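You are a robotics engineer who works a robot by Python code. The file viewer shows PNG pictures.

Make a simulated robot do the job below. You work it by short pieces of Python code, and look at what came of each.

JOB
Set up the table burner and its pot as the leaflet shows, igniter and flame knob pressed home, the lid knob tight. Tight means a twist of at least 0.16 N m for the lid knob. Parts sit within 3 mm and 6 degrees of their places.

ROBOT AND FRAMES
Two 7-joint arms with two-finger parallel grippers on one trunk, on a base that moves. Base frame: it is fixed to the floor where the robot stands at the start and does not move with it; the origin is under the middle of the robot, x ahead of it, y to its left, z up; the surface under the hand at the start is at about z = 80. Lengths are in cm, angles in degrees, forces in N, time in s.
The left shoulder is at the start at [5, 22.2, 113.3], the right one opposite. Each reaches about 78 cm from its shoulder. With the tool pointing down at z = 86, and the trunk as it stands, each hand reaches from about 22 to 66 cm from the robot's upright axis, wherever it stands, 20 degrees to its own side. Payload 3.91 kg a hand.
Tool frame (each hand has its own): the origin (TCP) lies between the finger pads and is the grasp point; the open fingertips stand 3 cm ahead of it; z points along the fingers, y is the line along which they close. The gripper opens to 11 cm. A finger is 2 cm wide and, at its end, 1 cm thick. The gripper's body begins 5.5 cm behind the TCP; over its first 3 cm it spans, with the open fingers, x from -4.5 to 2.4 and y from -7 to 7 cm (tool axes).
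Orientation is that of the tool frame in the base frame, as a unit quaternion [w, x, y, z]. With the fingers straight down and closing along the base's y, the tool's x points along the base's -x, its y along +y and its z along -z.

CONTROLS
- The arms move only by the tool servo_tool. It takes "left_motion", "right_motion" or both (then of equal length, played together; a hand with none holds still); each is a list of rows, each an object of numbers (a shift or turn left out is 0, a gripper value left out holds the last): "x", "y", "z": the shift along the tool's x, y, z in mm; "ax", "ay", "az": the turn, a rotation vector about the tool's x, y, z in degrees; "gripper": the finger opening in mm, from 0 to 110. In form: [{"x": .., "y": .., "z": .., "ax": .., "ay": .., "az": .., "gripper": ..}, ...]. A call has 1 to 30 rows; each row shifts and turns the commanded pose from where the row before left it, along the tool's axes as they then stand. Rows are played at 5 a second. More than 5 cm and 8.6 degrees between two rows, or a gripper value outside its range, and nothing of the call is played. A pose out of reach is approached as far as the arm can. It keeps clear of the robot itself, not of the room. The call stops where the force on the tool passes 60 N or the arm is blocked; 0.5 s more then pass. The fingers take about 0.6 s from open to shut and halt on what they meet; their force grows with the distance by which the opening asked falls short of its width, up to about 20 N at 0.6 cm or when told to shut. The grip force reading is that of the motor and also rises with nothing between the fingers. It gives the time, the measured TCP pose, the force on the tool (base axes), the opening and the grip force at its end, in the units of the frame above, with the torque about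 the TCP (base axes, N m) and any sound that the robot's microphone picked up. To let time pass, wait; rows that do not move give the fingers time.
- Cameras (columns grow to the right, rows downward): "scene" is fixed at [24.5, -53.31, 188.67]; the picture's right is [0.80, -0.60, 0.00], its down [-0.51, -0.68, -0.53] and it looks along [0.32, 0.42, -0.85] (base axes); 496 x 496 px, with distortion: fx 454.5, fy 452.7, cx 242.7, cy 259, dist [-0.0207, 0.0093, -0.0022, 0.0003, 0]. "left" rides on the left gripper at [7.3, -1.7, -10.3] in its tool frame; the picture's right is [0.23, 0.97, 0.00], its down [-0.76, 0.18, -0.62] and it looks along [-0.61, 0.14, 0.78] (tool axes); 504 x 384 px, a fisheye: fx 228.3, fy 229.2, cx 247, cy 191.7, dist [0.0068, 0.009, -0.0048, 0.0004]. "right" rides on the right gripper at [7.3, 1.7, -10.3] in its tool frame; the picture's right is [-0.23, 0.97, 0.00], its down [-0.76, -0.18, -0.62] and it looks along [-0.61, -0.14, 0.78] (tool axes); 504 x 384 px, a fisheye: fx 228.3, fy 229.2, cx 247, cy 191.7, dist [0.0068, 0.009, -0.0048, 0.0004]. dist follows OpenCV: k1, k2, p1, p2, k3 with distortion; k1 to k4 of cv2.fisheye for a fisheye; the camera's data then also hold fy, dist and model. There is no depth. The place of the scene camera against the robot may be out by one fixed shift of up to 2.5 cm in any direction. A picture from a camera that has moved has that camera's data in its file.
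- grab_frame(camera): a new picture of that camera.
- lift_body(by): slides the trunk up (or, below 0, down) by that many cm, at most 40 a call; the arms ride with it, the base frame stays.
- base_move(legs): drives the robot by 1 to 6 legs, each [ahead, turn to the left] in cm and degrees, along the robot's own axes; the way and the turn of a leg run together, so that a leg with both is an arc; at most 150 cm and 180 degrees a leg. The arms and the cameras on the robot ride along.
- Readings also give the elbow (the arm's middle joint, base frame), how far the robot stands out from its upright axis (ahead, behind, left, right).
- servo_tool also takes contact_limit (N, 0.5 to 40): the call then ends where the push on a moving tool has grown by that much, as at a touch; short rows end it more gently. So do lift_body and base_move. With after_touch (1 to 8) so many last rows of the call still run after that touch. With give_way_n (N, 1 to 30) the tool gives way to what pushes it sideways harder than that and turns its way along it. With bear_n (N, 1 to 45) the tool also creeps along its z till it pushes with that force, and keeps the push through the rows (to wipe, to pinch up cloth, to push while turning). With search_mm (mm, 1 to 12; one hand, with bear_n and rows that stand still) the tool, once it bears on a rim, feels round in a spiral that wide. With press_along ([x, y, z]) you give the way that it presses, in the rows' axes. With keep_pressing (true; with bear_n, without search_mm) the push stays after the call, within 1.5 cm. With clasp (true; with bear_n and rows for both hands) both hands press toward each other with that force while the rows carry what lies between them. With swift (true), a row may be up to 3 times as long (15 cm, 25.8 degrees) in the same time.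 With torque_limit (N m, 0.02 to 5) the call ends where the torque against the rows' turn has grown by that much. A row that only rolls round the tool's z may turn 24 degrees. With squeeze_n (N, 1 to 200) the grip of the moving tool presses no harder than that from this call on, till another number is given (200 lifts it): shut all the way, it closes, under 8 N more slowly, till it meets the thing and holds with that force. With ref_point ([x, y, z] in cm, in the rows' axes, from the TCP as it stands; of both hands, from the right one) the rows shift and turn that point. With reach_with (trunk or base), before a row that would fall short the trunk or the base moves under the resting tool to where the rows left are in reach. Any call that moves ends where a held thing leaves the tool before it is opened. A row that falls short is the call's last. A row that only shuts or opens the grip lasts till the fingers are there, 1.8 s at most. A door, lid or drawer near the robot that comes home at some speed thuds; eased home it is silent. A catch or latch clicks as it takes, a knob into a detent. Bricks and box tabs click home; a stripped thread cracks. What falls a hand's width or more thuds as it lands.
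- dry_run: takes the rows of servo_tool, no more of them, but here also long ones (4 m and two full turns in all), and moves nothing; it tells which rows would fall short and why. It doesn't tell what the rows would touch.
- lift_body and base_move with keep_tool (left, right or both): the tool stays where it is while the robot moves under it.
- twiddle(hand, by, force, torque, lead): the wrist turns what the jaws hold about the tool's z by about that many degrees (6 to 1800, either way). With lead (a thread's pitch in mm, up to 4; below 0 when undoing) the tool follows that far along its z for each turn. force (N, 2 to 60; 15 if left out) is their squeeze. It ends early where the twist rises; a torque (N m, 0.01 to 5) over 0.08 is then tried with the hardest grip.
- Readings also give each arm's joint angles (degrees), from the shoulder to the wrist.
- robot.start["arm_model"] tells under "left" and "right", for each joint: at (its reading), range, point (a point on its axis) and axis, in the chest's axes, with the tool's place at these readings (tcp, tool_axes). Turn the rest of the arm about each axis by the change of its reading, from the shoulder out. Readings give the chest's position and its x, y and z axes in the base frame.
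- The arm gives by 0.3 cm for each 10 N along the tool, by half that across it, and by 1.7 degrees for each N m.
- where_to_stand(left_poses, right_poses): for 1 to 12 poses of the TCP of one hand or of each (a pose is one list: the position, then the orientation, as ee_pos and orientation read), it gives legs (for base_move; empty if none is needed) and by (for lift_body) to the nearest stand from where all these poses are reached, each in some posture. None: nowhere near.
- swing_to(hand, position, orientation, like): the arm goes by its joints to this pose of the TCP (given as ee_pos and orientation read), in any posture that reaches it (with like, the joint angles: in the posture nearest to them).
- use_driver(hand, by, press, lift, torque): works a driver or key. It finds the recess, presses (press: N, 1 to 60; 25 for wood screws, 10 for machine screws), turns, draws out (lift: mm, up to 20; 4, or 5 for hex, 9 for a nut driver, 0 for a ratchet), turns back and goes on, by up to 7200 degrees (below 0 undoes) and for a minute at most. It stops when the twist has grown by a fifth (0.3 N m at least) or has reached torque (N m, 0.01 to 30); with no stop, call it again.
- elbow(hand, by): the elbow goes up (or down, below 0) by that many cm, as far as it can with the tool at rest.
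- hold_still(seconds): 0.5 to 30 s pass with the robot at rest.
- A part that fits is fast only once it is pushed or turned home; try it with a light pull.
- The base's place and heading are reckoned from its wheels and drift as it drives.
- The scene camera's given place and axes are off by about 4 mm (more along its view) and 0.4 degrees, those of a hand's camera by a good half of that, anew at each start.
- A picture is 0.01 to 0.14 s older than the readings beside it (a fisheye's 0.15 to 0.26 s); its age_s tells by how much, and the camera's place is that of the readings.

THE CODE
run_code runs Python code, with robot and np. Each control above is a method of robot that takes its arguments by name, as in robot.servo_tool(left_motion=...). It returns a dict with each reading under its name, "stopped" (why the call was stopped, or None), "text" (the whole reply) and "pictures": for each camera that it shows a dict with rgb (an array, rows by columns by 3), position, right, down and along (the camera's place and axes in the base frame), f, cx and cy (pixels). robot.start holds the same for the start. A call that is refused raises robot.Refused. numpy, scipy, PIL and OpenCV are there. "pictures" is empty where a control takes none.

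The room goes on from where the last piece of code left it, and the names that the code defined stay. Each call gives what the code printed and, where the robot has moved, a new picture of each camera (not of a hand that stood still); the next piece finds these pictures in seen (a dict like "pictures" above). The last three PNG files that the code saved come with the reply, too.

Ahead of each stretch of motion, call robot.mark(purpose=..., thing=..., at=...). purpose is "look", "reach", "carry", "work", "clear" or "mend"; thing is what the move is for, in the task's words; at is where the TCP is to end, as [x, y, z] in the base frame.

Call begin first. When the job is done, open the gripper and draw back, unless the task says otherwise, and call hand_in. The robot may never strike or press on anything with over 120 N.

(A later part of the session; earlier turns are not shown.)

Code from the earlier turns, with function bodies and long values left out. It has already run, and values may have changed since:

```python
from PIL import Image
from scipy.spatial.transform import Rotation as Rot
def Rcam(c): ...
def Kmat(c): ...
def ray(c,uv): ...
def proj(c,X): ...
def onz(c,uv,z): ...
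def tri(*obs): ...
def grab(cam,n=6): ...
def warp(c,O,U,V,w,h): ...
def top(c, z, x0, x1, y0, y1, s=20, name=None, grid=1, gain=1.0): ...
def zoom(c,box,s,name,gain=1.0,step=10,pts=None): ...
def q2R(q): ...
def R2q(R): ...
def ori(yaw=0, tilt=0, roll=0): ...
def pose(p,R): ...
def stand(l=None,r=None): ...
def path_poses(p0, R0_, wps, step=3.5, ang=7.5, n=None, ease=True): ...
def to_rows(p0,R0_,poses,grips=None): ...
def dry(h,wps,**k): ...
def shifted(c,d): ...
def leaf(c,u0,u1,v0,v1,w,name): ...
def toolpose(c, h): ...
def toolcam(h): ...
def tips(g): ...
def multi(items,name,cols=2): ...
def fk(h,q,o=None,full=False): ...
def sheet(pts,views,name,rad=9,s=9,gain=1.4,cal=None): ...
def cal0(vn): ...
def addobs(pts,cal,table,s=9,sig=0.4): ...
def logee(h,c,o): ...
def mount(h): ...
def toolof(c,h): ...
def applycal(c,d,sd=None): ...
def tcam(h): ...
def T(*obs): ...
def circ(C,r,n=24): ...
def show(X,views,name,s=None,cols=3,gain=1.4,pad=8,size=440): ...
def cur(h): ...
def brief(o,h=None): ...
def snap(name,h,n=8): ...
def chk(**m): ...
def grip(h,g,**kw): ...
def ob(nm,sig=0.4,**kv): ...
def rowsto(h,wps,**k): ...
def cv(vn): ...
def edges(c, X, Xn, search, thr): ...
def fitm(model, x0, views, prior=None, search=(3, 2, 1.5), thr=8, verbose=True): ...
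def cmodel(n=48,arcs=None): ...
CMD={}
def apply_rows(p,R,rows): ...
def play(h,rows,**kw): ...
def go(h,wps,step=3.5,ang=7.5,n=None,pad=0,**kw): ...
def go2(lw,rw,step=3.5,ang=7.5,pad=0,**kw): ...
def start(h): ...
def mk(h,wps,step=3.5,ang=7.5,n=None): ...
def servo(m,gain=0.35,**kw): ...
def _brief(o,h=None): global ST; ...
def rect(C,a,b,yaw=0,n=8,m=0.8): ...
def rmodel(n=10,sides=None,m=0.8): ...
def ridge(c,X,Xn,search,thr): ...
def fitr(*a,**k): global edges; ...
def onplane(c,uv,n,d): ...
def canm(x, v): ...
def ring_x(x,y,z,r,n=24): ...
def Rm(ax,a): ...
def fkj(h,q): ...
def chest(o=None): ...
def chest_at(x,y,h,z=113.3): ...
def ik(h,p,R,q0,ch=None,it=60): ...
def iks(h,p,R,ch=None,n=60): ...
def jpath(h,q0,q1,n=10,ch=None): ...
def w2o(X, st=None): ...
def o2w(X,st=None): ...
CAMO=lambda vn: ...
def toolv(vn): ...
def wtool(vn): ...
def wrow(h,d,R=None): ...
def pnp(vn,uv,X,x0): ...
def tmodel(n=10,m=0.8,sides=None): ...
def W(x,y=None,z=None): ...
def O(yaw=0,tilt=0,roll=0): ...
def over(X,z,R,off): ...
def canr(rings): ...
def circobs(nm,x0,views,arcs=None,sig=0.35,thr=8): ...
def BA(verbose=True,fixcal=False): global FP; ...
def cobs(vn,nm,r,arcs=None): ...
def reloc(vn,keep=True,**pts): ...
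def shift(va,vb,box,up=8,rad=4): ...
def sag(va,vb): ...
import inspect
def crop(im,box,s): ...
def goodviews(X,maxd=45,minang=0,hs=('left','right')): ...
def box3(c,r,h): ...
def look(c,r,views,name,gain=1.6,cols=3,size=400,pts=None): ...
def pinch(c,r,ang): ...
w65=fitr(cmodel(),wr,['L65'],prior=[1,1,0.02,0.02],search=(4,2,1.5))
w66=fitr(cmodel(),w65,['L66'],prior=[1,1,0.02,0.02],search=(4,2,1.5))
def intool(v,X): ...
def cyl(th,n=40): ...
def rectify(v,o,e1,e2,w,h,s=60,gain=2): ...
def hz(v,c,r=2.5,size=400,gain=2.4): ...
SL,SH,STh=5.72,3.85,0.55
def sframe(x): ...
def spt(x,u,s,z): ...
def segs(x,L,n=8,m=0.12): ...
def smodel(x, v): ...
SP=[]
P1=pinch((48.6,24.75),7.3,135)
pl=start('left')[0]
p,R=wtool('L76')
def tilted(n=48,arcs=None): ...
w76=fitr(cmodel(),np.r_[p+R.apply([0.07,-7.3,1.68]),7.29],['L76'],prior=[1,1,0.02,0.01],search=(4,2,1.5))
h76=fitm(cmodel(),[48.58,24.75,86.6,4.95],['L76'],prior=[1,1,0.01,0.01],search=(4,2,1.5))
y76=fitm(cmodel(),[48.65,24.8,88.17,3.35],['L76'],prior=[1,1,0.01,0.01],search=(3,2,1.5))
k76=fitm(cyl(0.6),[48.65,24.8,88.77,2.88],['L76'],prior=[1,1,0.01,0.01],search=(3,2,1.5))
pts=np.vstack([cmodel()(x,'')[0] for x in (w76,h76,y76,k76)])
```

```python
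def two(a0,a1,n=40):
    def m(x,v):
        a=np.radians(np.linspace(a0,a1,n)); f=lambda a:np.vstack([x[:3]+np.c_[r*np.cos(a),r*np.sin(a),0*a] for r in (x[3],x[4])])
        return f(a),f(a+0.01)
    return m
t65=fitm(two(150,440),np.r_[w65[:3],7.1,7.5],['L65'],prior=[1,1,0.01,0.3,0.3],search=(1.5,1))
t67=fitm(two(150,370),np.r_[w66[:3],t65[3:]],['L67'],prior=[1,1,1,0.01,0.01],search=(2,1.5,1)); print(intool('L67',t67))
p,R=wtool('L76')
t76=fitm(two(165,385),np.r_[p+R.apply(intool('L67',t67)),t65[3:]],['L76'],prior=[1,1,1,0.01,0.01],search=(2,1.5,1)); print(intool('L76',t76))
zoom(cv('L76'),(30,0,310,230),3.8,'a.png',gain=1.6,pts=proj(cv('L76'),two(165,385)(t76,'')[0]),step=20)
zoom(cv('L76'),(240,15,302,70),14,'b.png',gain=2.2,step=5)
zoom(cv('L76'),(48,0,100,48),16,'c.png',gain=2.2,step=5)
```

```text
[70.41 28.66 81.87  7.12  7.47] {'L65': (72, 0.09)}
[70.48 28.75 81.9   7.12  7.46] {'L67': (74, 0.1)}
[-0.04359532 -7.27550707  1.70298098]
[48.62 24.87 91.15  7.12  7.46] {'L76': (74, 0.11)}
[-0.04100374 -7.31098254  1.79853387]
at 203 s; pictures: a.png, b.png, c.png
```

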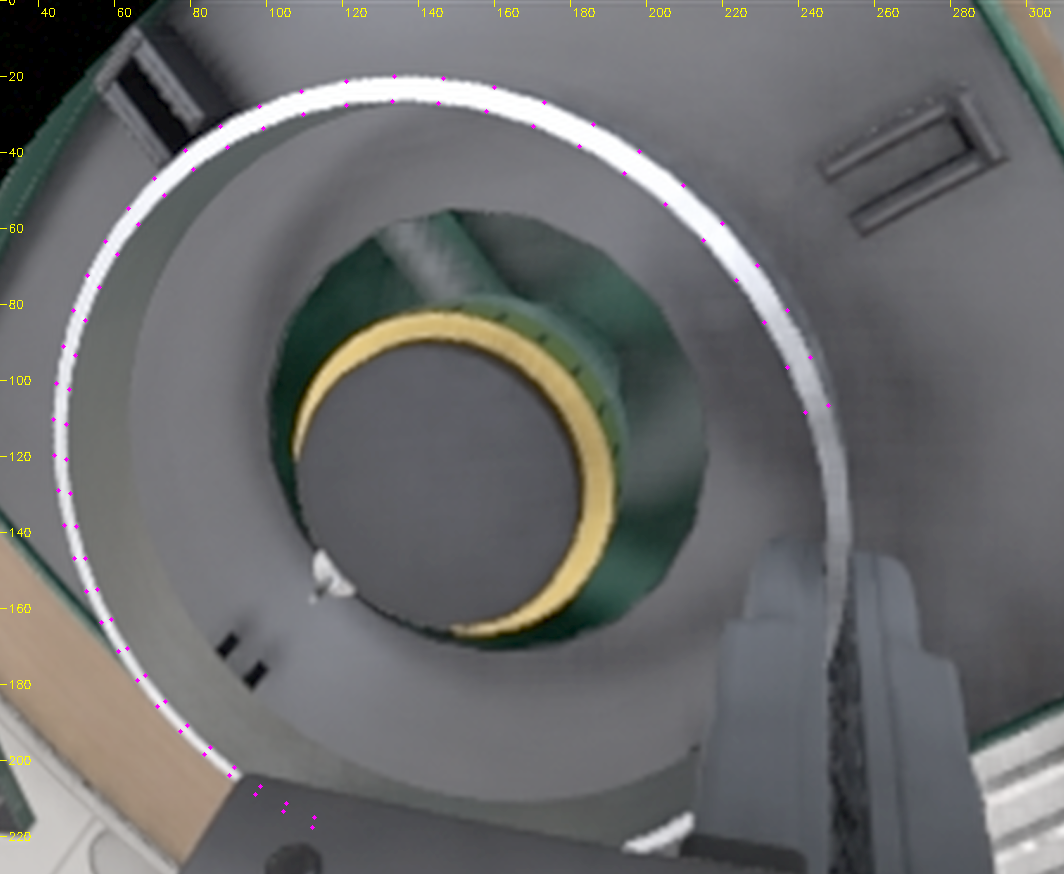

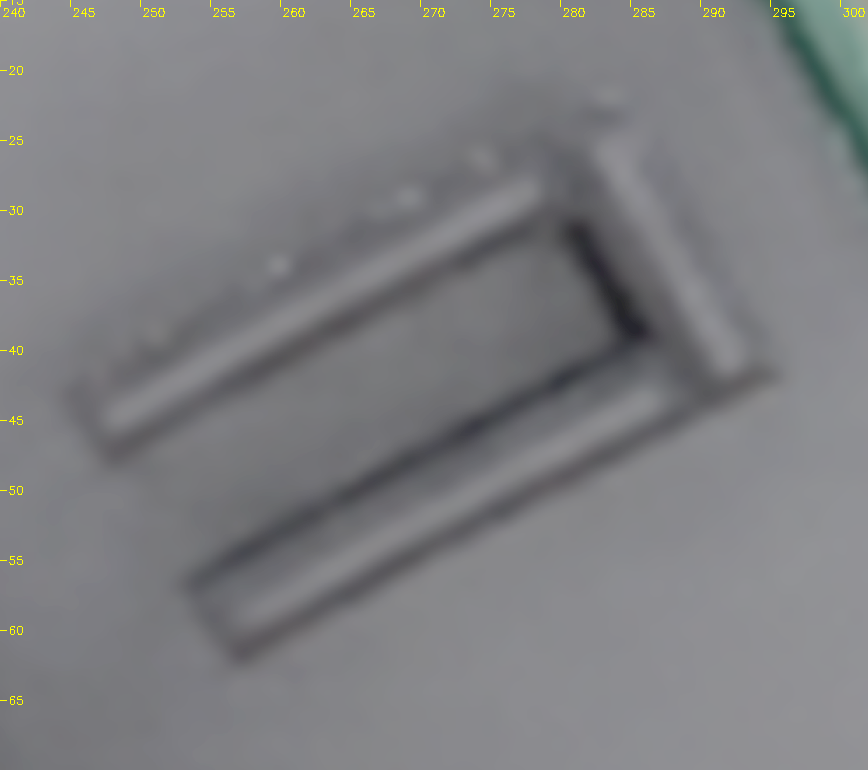

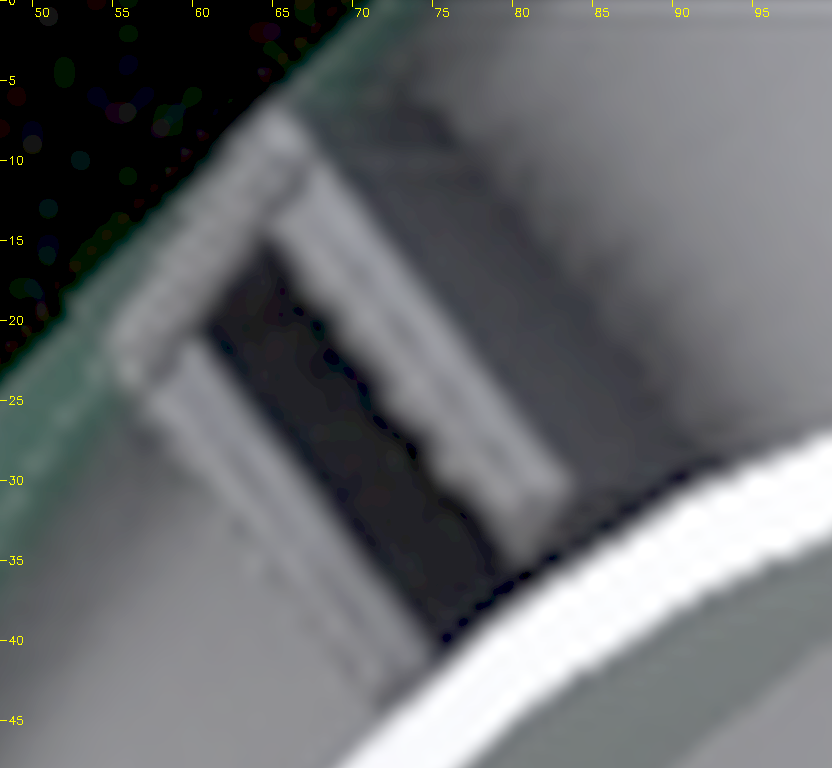

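```python
for uv in [(244.2,42.5),(257,62.5),(296,42),(283,21.5),(65.5,6.5),(54.5,22.5),(84,30.5),(71,45)]: print(uv,onz(cv('L76'),uv,87.8).round(2))
# support shape from R76
for uv in [(229,101.5),(236,101),(246,165.5),(253,165)]: print(uv,onz(cv('R76'),uv,84.15).round(2))
for uv in [(231.5,89.5),(237.5,89)]: print(uv,onz(cv('R76'),uv,80.25).round(2))
print(T(('R76',(173,118.5)),('R72',(399.5,143))),T(('R76',(178.5,118.5)),('R72',(404.5,142.3))),T(('R76',(229,101.5)),('R72',(435.3,136))),T(('R76',(126.5,134)),('R5',(334.5,14.5)),('R72',(356,152))))
print(T(('R76',(147.5,116)),('R72',(346,132))),T(('R76',(190,102.5)),('R72',(384,125))))
```

```text
(244.2, 42.5) [39.84 23.88 87.8 ]
(257, 62.5) [39.85 25.42 87.8 ]
(296, 42) [37.01 25.44 87.8 ]
(283, 21.5) [37.07 23.89 87.8 ]
(65.5, 6.5) [47.96 12.98 87.8 ]
(54.5, 22.5) [49.5  13.03 87.8 ]
(84, 30.5) [47.95 15.82 87.8 ]
(71, 45) [49.53 15.69 87.8 ]
(229, 101.5) [54.62 -1.1  84.15]
(236, 101) [54.7  -0.63 84.15]
(246, 165.5) [59.91 -1.13 84.15]
(253, 165) [59.98 -0.58 84.15]
(231.5, 89.5) [54.64 -1.15 80.25]
(237.5, 89) [54.72 -0.65 80.25]
(array([54.7 , -5.28, 84.27]), [0.01, 0.01]) (array([54.74, -4.82, 84.36]), [0.08, 0.08]) (array([54.65, -1.1 , 84.22]), [0.04, 0.04]) (array([54.67, -9.46, 84.32]), [0.03, 0.05, 0.02])
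(array([54.66, -8.95, 80.76]), [0.02, 0.02]) (array([54.71, -4.79, 80.63]), [0.02, 0.02])
at 203 s; pictures: none, as the robot has not moved
```

```python
p,R=cur('left'); R=start('left')[1]; CMD['left']=(p,R)
t=p+[0.10,-0.18,0]
o=go('left',[([t[0],t[1],91.3],R),([t[0],t[1],89.8],R)],step=0.4,contact_limit=4)
snap('L77','left'); p,R=wtool('L77'); print(p)
t77=fitm(two(165,385),np.r_[p+R.apply(intool('L76',t76)),t65[3:]],['L77'],prior=[1,1,1,0.01,0.01],search=(2,1.5,1)); print(intool('L77',t77))
h77=fitm(cmodel(arcs={'L77':(60,290)}),[48.68,24.7,86.6,4.95],['L77'],prior=[1,1,0.01,0.01],search=(4,2,1.5))
k77=fitm(cyl(0.6),[48.75,24.75,88.77,2.88],['L77'],prior=[1,1,0.01,0.01],search=(3,2,1.5))
```

```text
t=205.2
 left p=[43.23, 29.91, 90.5] F=[0.0, 0.2, 1.5] M=[-0.07, 0.06, 0.02] gap=0.32 gf=19.9 q=[81.8, 48.1, -89.6, 135.8, 82.1, -89.8, 150.1]
 | stopped in row 9 (left hand): the force on the tool changed by as much as was asked; the commanded pose now lies on the row's line, as far along as the tool got
  cam left [43.32 29.78 90.6 ] [-0.002 -0.002 -1.   ] 45.2
[43.65124251 29.75553108 90.59510837]
[48.82 24.63 88.9   7.12  7.46] {'L77': (74, 0.1)}
[-0.04593478 -7.27947755  1.69822889]
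[48.8  24.72 86.6   4.99] {'L77': (45, 0.21)}
[48.97 24.76 88.77  2.94] {'L77': (37, 0.18)}
at 205 s; pictures: scene, left
```

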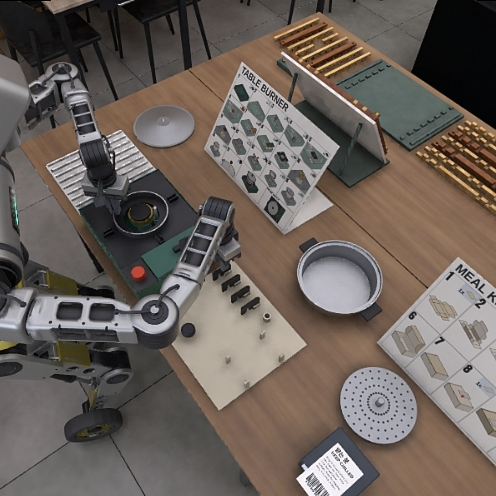

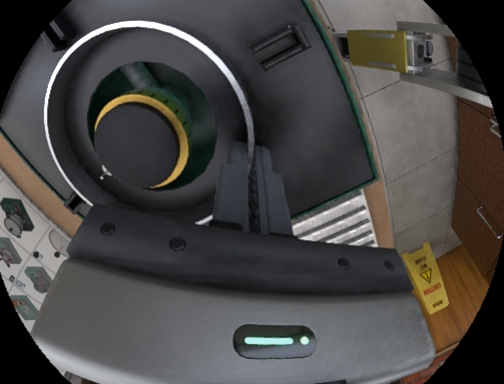

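```python
arcs={'L77':(60,290),'R74':(105,235),'R75':(105,235),'R69':(105,235),'R67':(105,235)}
hj=fitm(cmodel(arcs=arcs),[48.65,24.72,86.7,4.95],['L64','L76','S64','S71','R74','R64'],prior=[1,1,1,0.3],search=(2,1.5))
for v in ('L64','L76','L77','R67','R69','R74','R75'):
    print(v,fitm(cmodel(arcs=arcs),hj,[v],prior=[1,1,1,0.001],search=(4,2,1.5),verbose=False).round(2))
for z in (86.6,86.8,87.0):
    print(z,fitm(cmodel(arcs=arcs),[48.7,24.7,z,4.95],['L77'],prior=[1,1,0.001,1],search=(4,2,1.5),verbose=False).round(2))
zoom(cv('L77'),(243,14,318,78),12,'b.png',gain=2.2,step=5)
zoom(cv('L77'),(30,0,310,230),3.8,'a.png',gain=1.8,step=20)
```

```text
[48.59 24.73 86.73  4.94] {'L64': (44, 0.46), 'L76': (47, 0.42), 'S64': (46, 0.14), 'S71': (48, 0.14), 'R74': (48, 0.38), 'R64': (28, 0.38)}
L64 [48.64 24.77 86.77  4.94]
L76 [48.65 24.67 86.66  4.94]
L77 [48.71 24.71 86.75  4.94]
R67 [48.66 25.06 86.51  4.94]
R69 [48.43 24.83 86.72  4.94]
R74 [48.56 24.75 86.76  4.94]
R75 [48.61 24.72 86.67  4.94]
86.6 [48.81 24.72 86.6   4.99]
86.8 [48.68 24.7  86.8   4.92]
87.0 [48.56 24.68 87.    4.85]
at 205 s; pictures: b.png, a.png
```

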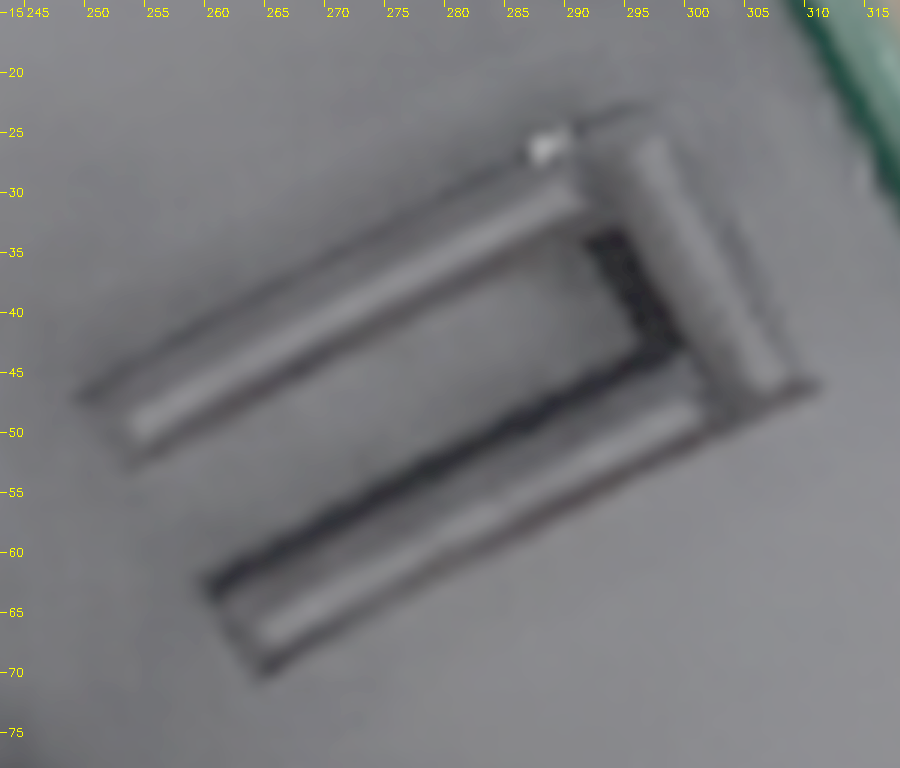

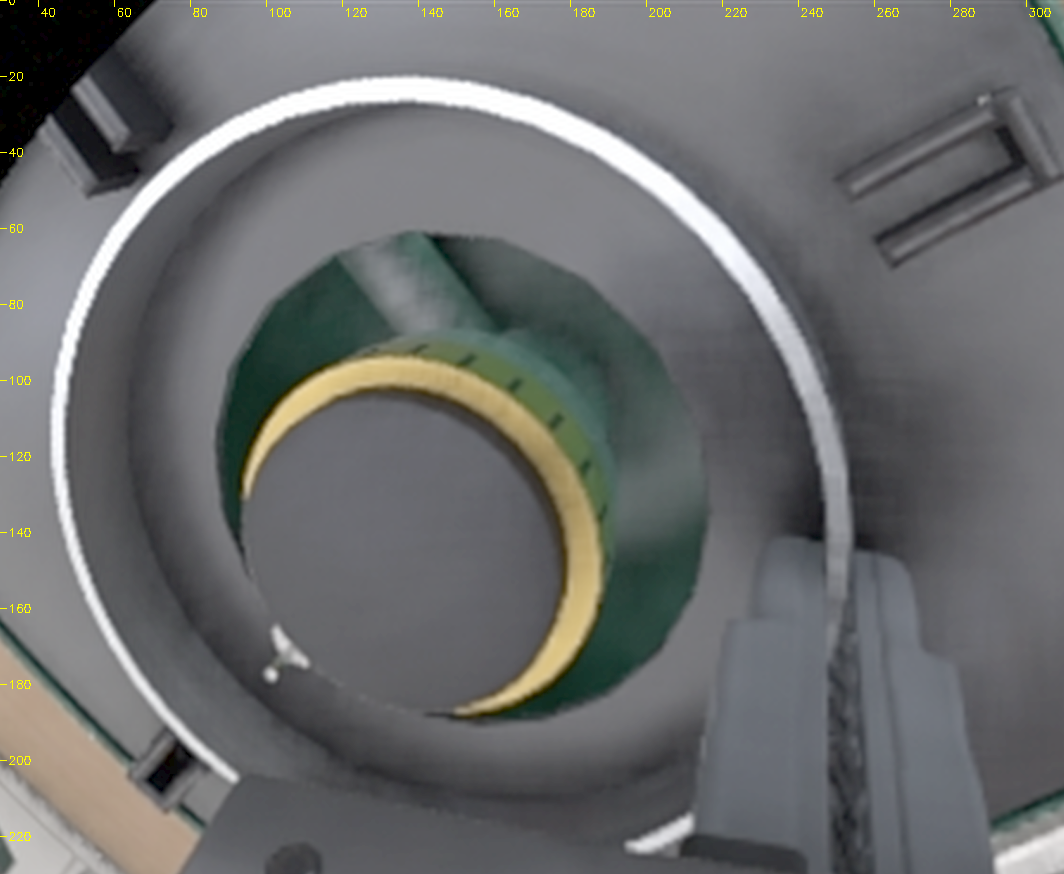

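```python
for r in goodviews([74.5,57,82.5],55): print(r)
look([74.5,57,82],14,['L3','L4','L37','L46','S76','R69'],'a.png',gain=1.0)
```

```text
('L3', np.float64(43.2), 43, -144, [380.0, 99.0])
('L4', np.float64(44.8), 41, -179, [299.0, 227.0])
('R7', np.float64(44.8), 24, -134, [481.0, 189.0])
('L7', np.float64(44.8), 41, -179, [299.0, 227.0])
('R8', np.float64(44.4), 24, -134, [484.0, 193.0])
('R9', np.float64(43.1), 20, -134, [494.0, 204.0])
('R10', np.float64(43.1), 20, -134, [494.0, 204.0])
('R14', np.float64(49.1), 23, -138, [444.0, 235.0])
('L14', np.float64(44.8), 41, -179, [299.0, 227.0])
('L15', np.float64(44.8), 41, -179, [299.0, 227.0])
('L16', np.float64(44.8), 41, -179, [299.0, 227.0])
('L23', np.float64(26.6), 78, -102, [303.0, 19.0])
('L37', np.float64(43.2), 41, -140, [306.0, 227.0])
('L46', np.float64(43.1), 41, -140, [306.0, 227.0])
('L49', np.float64(43.1), 41, -140, [307.0, 227.0])
('L51', np.float64(43.1), 41, -140, [306.0, 227.0])
('R67', np.float64(48.0), 25, -138, [463.0, 207.0])
('R68', np.float64(47.2), 22, -138, [472.0, 217.0])
('R69', np.float64(47.2), 22, -138, [471.0, 218.0])
('R70', np.float64(48.6), 26, -138, [461.0, 204.0])
('R74', np.float64(48.7), 26, -138, [461.0, 204.0])
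('R75', np.float64(47.6), 23, -138, [469.0, 213.0])
at 205 s; pictures: a.png
```

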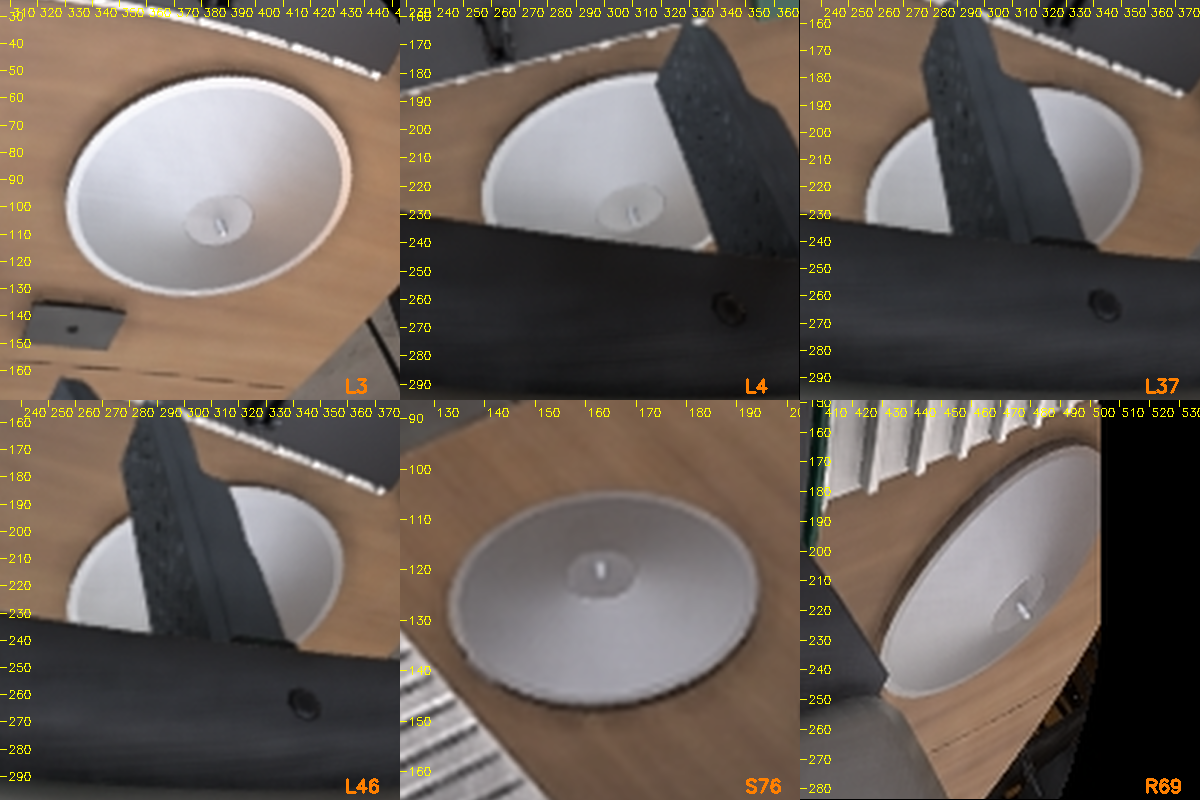

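```python
ld=fitm(cmodel(),[74.5,57,81,10.3],['L3','S76','R69'],prior=[2,2,2,2],search=(6,3,1.5))
ld=fitm(cmodel(),ld,['L3','S76','R69'],prior=[2,2,2,2],search=(2,1))
lt=fitm(cmodel(),[ld[0],ld[1],83.3,2.3],['L3','S76','L4'],prior=[.3,.3,2,2],search=(4,2,1.5),thr=3)
print(T(('L3',(383.5,110.5)),('S76',(163,118.7)),('R69',(481.5,221.5)),('L4',(311.7,232.5))))
show(np.vstack([cmodel()(ld,'')[0],cmodel(16)(lt,'')[0]]),['L3','S76','R69'],'a.png',size=440,gain=1.0)
look([ld[0],ld[1],84],3,['L3','L4','S76','R69','R74','L23'],'b.png',gain=0.7)
```

```text
[75.73 58.91 80.62 10.42] {'L3': (48, 0.23), 'S76': (48, 0.13), 'R69': (35, 0.29)}
[75.73 58.92 80.61 10.43] {'L3': (48, 0.23), 'S76': (48, 0.13), 'R69': (35, 0.28)}
[75.86 58.95 82.16  2.38] {'L3': (48, 0.16), 'S76': (48, 0.24), 'L4': (48, 0.22)}
(array([75.9 , 58.95, 83.34]), [0.84, 0.26, 0.73, 0.32])
at 205 s; pictures: a.png, b.png
```

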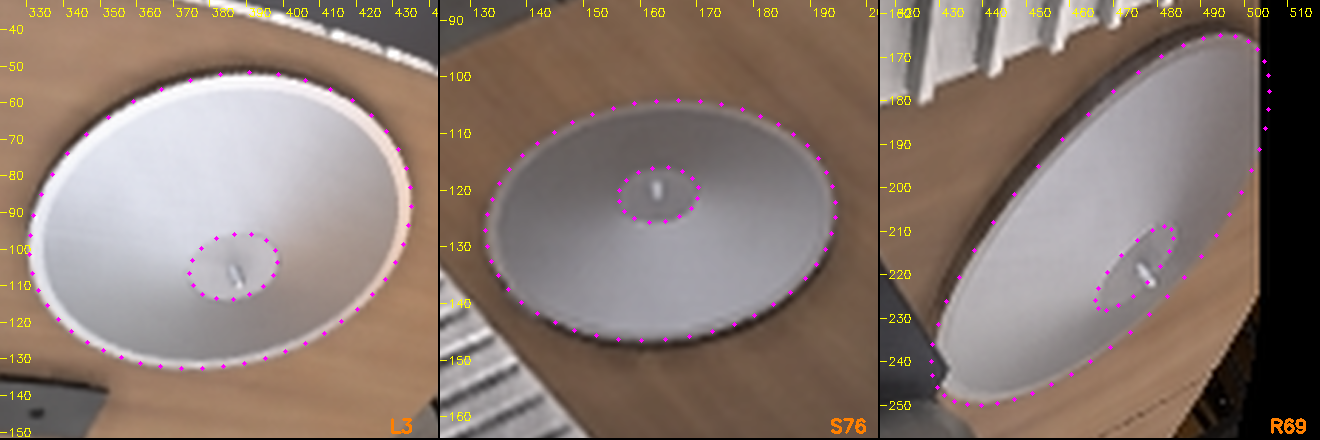

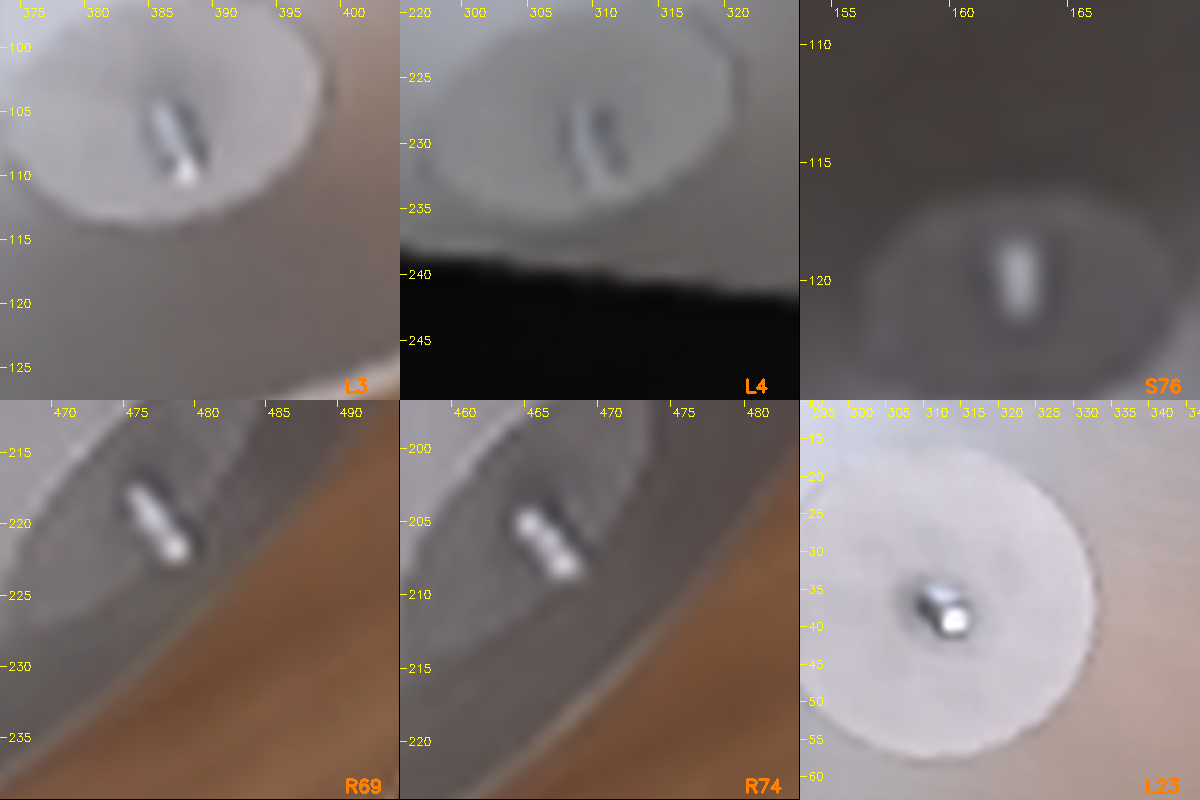

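```python
for yaw,tilt in ((15,0),(15,10),(30,0)):
    print(yaw,tilt); dry('left',[(W(*P1,96),O(45)),(W(70,54,95),O(yaw,tilt)),(W(75.85,58.95,90),O(yaw,tilt)),(W(75.85,58.95,85.3),O(yaw,tilt))],step=5,ang=8.5)
C0=np.array([48.68,24.72])
for ang,yaw in ((0,0),(-90,-90),(90,-90),(180,0),(180,-180)):
    P=pinch(C0,8.27,ang); s=iks('right',W(*P,92),O(yaw),n=25)
    q,e,el=ik('right',W(*P,92),O(yaw),[83,10,-88,85,-95,88,-110-yaw]); print(ang,yaw,q.round(),round(e,2),el.round())
for y,yaw in ((-5.05,0),(-9.22,-180),(-13.4,-180),(-13.4,0)):
    q,e,el=ik('right',W(57.55,y,85.5),O(yaw),[83,24,-88,76,-95,88,-145-yaw]); print(y,yaw,q.round(),round(e,2),el.round())
```

```text
15 0
every row is in reach
15 10
every row is in reach
30 0
every row is in reach
0 0 [  86.  -13.  -88.   61.  -94.   90. -124.] 0.0 [ 39.   2. 111.]
-90 -90 [ 85.  10. -88.  97. -94.  91. -21.] 0.01 [ 36. -10. 110.]
90 -90 [ 85. -20. -89.  71. -95.  91. -16.] 0.01 [ 39.   6. 111.]
180 0 [ 85.  -1. -89. 106. -95.  92. -90.] 0.01 [ 38.  -4. 110.]
180 -180 [ 85.  -1. -89. 106. -95.  92.  90.] 0.01 [ 38.  -4. 110.]
-5.05 0 [  80.   27.  -89.   73.  -97.   84. -151.] 0.0 [ 31. -17. 108.]
-9.22 -180 [ 80.  31. -89.  70. -97.  83.  23.] 0.02 [ 30. -18. 108.]
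-13.4 -180 [ 80.  33. -89.  66. -96.  83.  16.] 0.0 [ 29. -19. 108.]
-13.4 0 [  80.   33.  -89.   66.  -96.   83. -164.] 0.0 [ 29. -19. 108.]
at 205 s; pictures: scene
```

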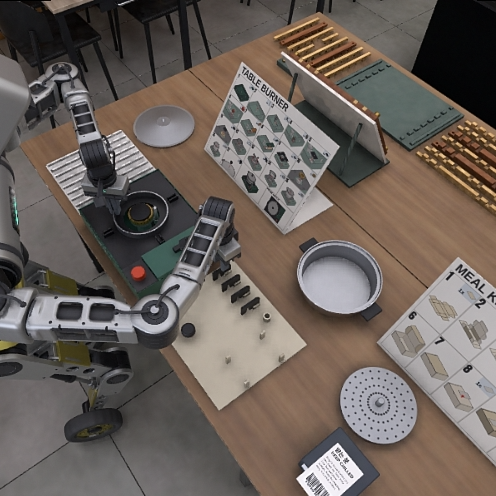

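```python
p,R=start('left')
robot.mark(purpose='clear',thing='wind ring',at=[float(p[0]),float(p[1]),95.0])
o=play('left',[dict(gripper=15),dict(z=0.0),dict(z=-12),dict(z=-25),dict(x=0.0)])
snap('L78','left'); snap('S78','scene')
t78=fitm(two(165,470),np.r_[48.75,24.65,88.7,t65[3:]],['L78'],prior=[1,1,1,0.01,0.01],search=(2,1.5,1))
h78=fitm(cmodel(),[48.68,24.7,86.75,4.94],['L78'],prior=[1,1,1,0.001],search=(4,2,1.5))
zoom(cv('L78'),(30,0,310,230),3.8,'a.png',gain=1.8,step=20,pts=proj(cv('L78'),two(165,470)(t78,'')[0]))
```

```text
t=207.1
 left p=[43.25, 30.05, 94.12] F=[0.3, 1.1, -0.9] M=[0.01, 0.01, -0.02] gap=1.53 gf=0.1 q=[86.1, 48.3, -85.0, 136.5, 89.7, -93.2, 150.4]
  cam left [43.31 29.99 94.04] [-0.    -0.002 -1.   ] 45.2
   err vs cmd [-0.01  0.2  -0.25] [ 0.02 -0.06  0.02]
[48.85 24.73 88.66  7.11  7.47] {'L78': (73, 0.1)}
[48.75 24.78 86.56  4.94] {'L78': (45, 0.21)}
at 207 s; pictures: scene, left, a.png
```

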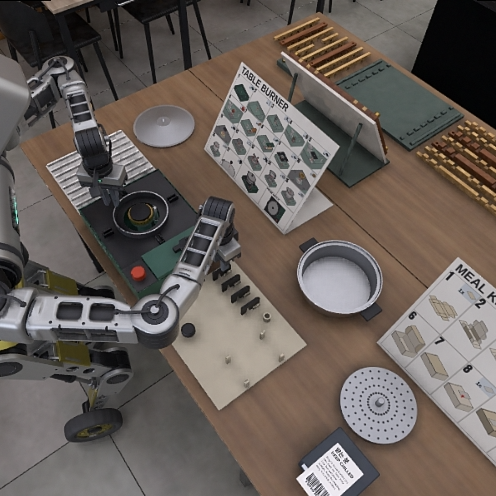

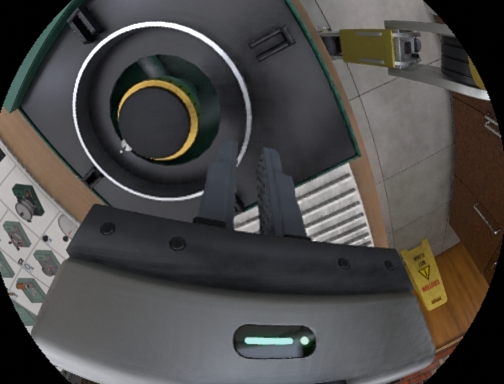

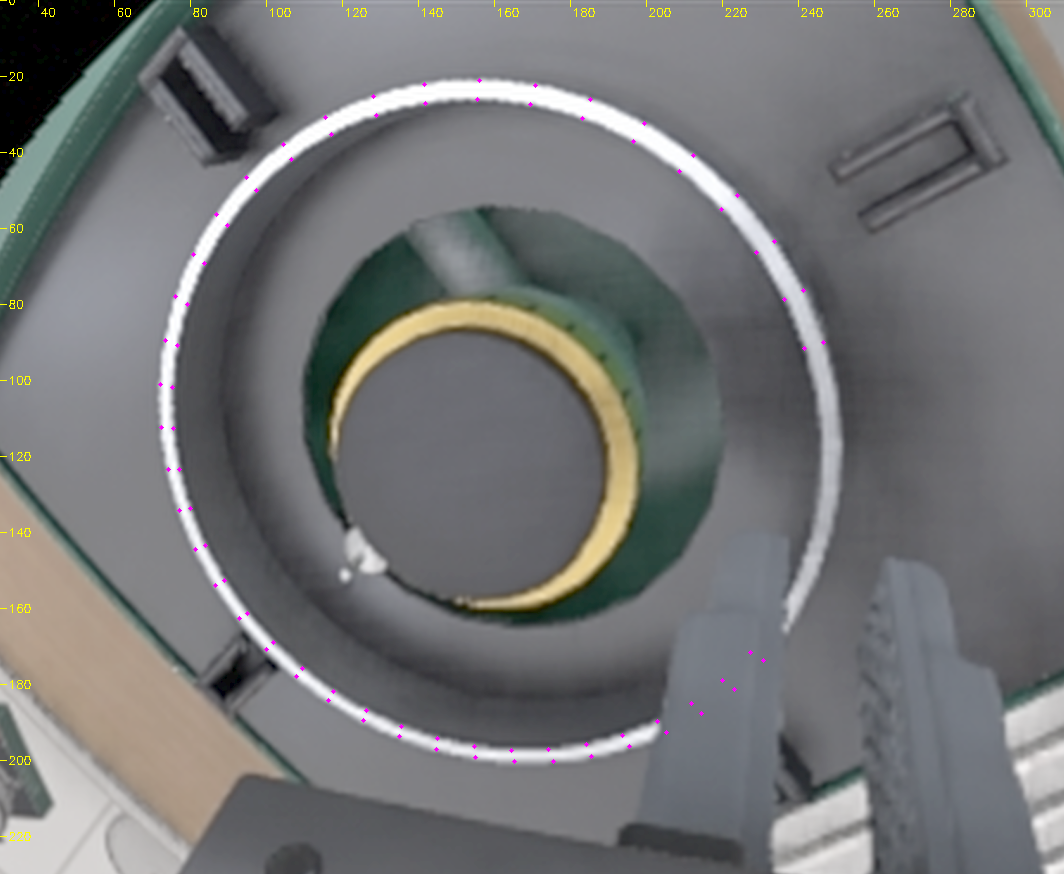

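```python
robot.mark(purpose='reach',thing='pot support (right hand), lid (left hand)',at=W(57.55,-0.87,85.7).tolist())
pr,Rr=cur('right'); CMD['right']=(pr,start('right')[1])
tr=pr+(np.array([57.55,-0.87,85.7])-wtool('R76')[0])
o=go2([(W(48,35,96),O(42)),(W(71,55,94.5),O(20),22),(W(75.85,58.95,90),O(15),22)],[(tr,O(0),20)],step=3.8,pad=1)
for v,h in (('L79','left'),('R79','right'),('S79','scene')): snap(v,h)
print(wtool('R79')[0],wtool('L79')[0])
zoom(cv('R79'),(190,70,300,230),6,'a.png',gain=2)
```

```text
t=210.5
 left p=[75.12, 59.14, 90.24] F=[-0.2, 0.0, -0.1] M=[0.02, 0.02, 0.01] gap=2.21 gf=0.1 q=[83.2, 56.8, -85.3, 49.5, 87.8, -86.7, 24.8]
 right p=[57.17, -0.81, 85.63] F=[0.4, -1.1, -0.2] M=[0.01, -0.04, 0.02] gap=1.98 gf=0.0 q=[79.9, 23.3, -89.5, 75.0, -97.8, 84.2, -145.6]
  cam left [75.14 59.2  90.12] [ 0.003  0.002 -1.   ] 15.0
  cam right [57.31 -0.64 85.83] [-0.002  0.006 -1.   ] 0.3
   err vs cmd [-0.25  0.09  0.12] [ 0.13 -0.17 -0.27]
   err vs cmd [-0.02  0.15  0.13] [0.32 0.09 0.05]
[57.51958373 -0.71841571 85.8297087 ] [75.60021747 59.04255946 90.12127603]
at 210 s; pictures: scene, right, left, a.png
```

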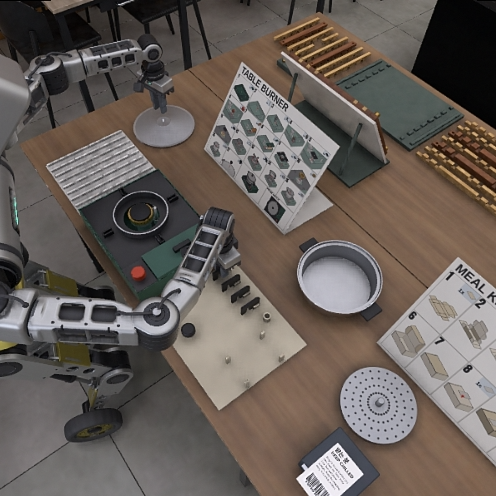

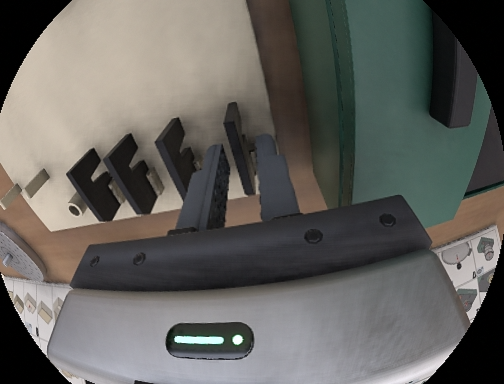

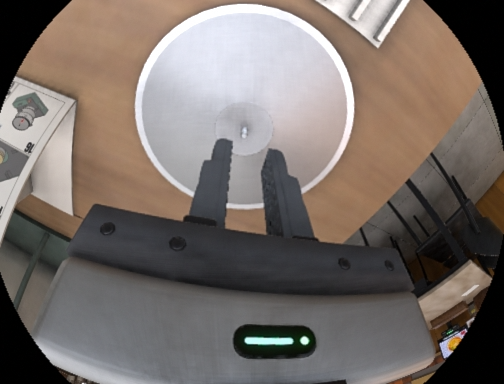

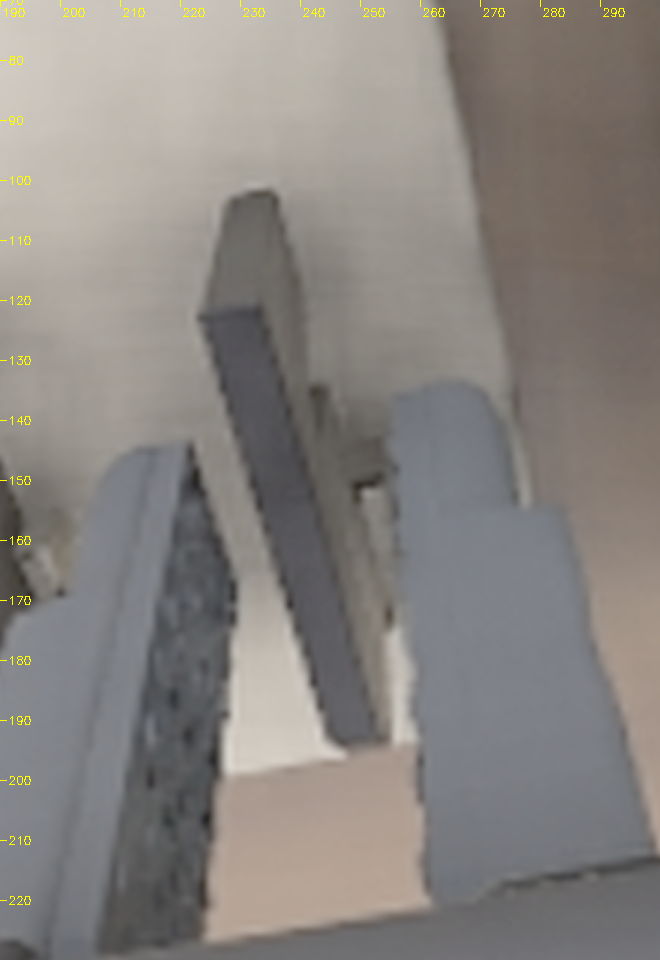

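```python
SH=4.0; STh=0.5; SL=5.75
def s_in(x,v):  # seen from the thin-leg end, camera close to the plate's plane
    L=[((0,1,SH),(SL-0.9,1,SH)),((0,-1,SH),(SL-0.9,-1,SH)),((0,-1,SH),(0,1,SH)),((0,-1,0),(0,-1,SH)),((0,-1,0),(0,1,0)),((0,1,0),(1.2,1,0))]
    X,Xn=segs(x,L,m=0.2); return X,Xn
s79=fitm(s_in,[57.55,-0.87,80.25,0],['R79'],prior=[.5,.5,0.3,2],search=(3,2,1.2),thr=4)
print(intool('R79',s79))
zoom(cv('R79'),(190,70,300,230),6,'a.png',gain=2,pts=proj(cv('R79'),np.vstack([s_in(s79,'')[0],spt(s79,[SL-0.8,SL-0.8,SL,SL],[1,-1,1,-1],[SH,SH,SH-0.8,SH-0.8])])))
l79=fitm(cmodel(arcs={'L79':(60,330)}),ld,['L79'],prior=[1,1,1,0.01],search=(4,2,1.2))
lt79=fitm(cmodel(),np.r_[l79[:2],lt[2:]],['L79'],prior=[1,1,.01,0.1],search=(3,2,1.2),thr=3)
zoom(cv('L79'),(210,95,280,165),12,'b.png',gain=0.6,step=5,pts=proj(cv('L79'),[[*lt79[:2],82.16],[*lt79[:2],83.35]]))
```

```text
[57.15 -0.51 81.66  0.4 ] {'R79': (41, 0.17)}
[0.35910621 0.18765793 4.16828768]
[75.9  58.92 80.63 10.43] {'L79': (47, 0.08)}
[75.86 58.89 82.16  2.45] {'L79': (42, 0.37)}
at 210 s; pictures: a.png, b.png
```

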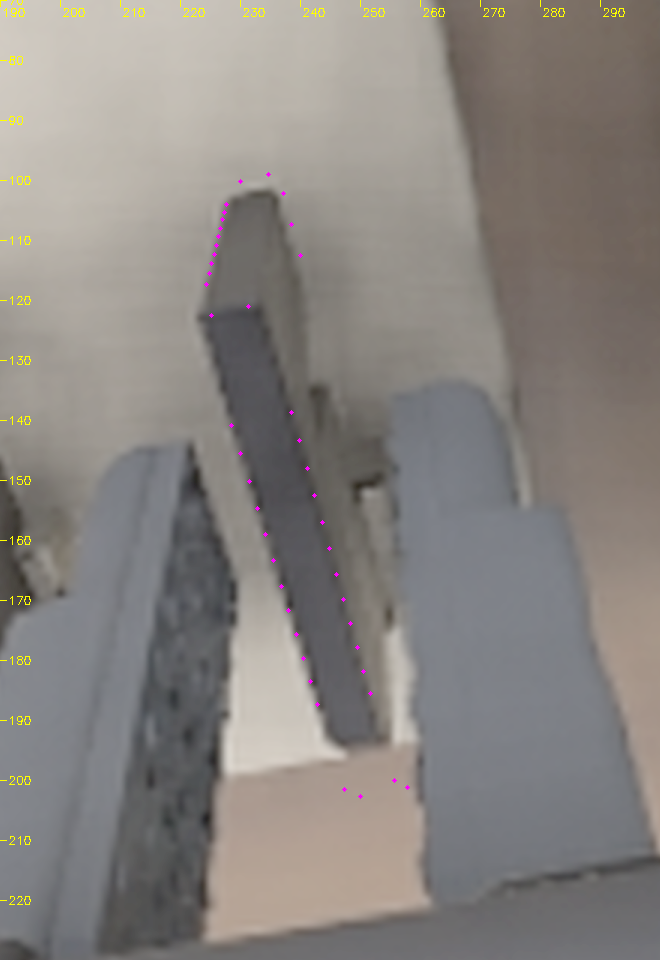

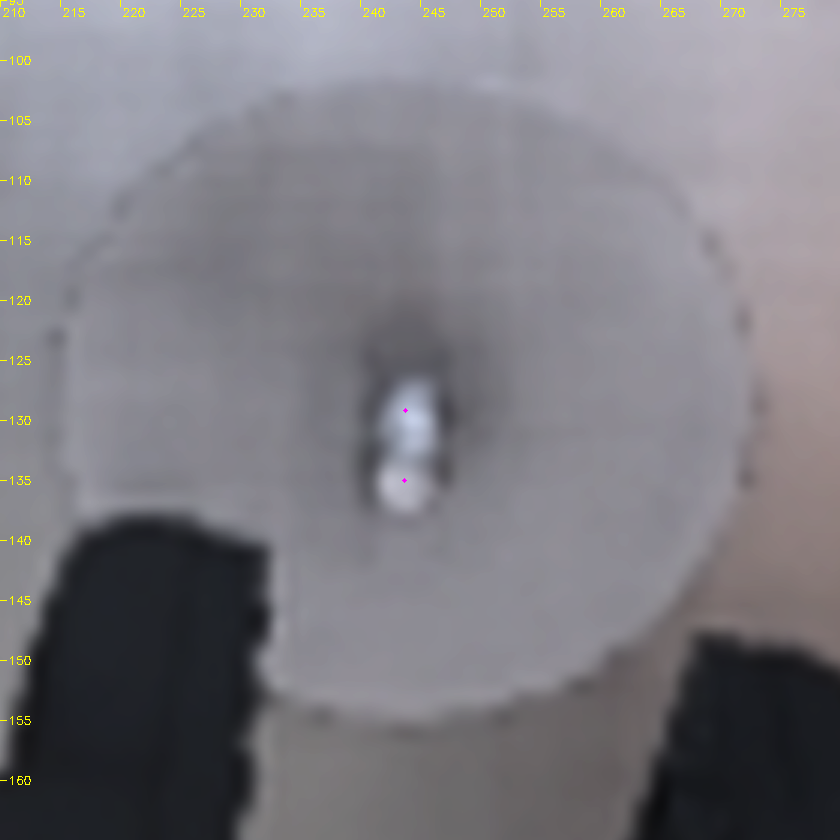

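```python
s79=fitm(s_in,[57.55,-0.87,80.25,0],['R79'],prior=[.5,.5,0.002,2],search=(3,2,1.2),thr=4)
print(intool('R79',s79))
zoom(cv('R79'),(190,70,300,230),6,'a.png',gain=2,pts=proj(cv('R79'),np.vstack([s_in(s79,'')[0],spt(s79,[SL-0.8,SL-0.8,SL,SL],[1,-1,1,-1],[SH,SH,SH-0.8,SH-0.8])])))
print(onz(cv('R79'),(223.5,122.3),84.25),onz(cv('R79'),(233.3,121),84.25),onz(cv('R79'),(228,103),80.25),onz(cv('R79'),(235.8,101.6),80.25))
```

```text
[57.65 -0.77 80.25  0.32] {'R79': (39, 0.25)}
[-0.13939819 -0.08495785  5.57911759]
[54.74257833 -1.00519207 84.25      ] [54.79774142 -0.47812633 84.25      ] [54.80442891 -1.0416315  80.25      ] [54.83609923 -0.49322778 80.25      ]
at 210 s; pictures: a.png
```

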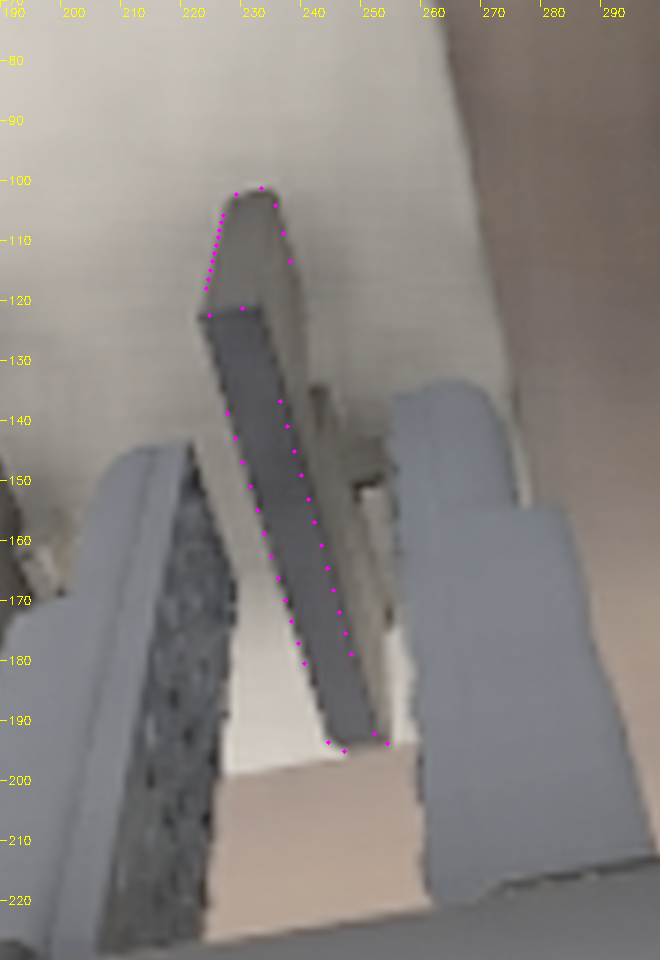

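```python
pl,Rl=cur('left'); CMD['left']=(pl,start('left')[1])
tl=pl+(np.array([75.86,58.89,85.42])-wtool('L79')[0])
lr=mk('left',[(tl,O(15),16)],n=4)+[{'x':0.0}]
rr=[dict(gripper=12),dict(gripper=0),dict(x=0.0),dict(x=0.0),dict(x=0.0)]
o=servo(dict(left_motion=lr,right_motion=rr))
for v,h in (('L80','left'),('R80','right')): snap(v,h)
s80=fitm(s_in,s79,['R80'],prior=[.5,.5,0.002,2],search=(2,1.2),thr=4); print(intool('R80',s80))
l80=fitm(cmodel(arcs={'L80':(90,300)}),l79,['L80'],prior=[1,1,1,0.001],search=(4,2,1.2)); print(intool('L80',l80))
lt80=fitm(cmodel(arcs={'L80':(130,260)}),lt79,['L80'],prior=[1,1,.001,0.001],search=(3,2,1.2),thr=3); print(intool('L80',lt80))
zoom(cv('L80'),(200,110,300,200),9,'b.png',gain=0.8,step=5)
# notch
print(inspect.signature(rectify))
ims=[rectify('R76',(54,-9.22+0.25,79.75),(1,0,0),(0,0,1),7,5,s=70),rectify('R79',(54,-9.12+0.25,79.75),(1,0,0),(0,0,1),7,5,s=70),rectify('R76',(54,-13.4+0.25,79.75),(1,0,0),(0,0,1),7,5,s=70),rectify('R72',(54,-0.87-0.25,79.75),(1,0,0),(0,0,1),7,5,s=70)]
Image.fromarray(np.vstack([np.hstack(ims[:2]),np.hstack(ims[2:])])).save('a.png')
```

```text
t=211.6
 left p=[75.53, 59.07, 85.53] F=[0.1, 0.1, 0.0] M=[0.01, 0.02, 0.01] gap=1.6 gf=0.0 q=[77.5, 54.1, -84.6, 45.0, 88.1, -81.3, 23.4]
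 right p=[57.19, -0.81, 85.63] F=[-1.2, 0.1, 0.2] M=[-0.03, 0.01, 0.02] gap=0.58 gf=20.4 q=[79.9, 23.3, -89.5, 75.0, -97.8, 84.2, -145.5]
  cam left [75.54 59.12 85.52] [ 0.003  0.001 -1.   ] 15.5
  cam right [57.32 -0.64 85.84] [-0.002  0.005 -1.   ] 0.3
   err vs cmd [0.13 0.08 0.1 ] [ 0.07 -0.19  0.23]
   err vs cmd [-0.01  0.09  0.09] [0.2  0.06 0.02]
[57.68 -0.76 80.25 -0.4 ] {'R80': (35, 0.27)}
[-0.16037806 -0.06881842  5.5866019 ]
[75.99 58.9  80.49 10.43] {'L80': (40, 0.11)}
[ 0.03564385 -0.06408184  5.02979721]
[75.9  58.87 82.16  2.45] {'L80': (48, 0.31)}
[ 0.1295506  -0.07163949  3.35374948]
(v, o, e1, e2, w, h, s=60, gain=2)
at 212 s; pictures: scene, right, left, b.png, a.png
```

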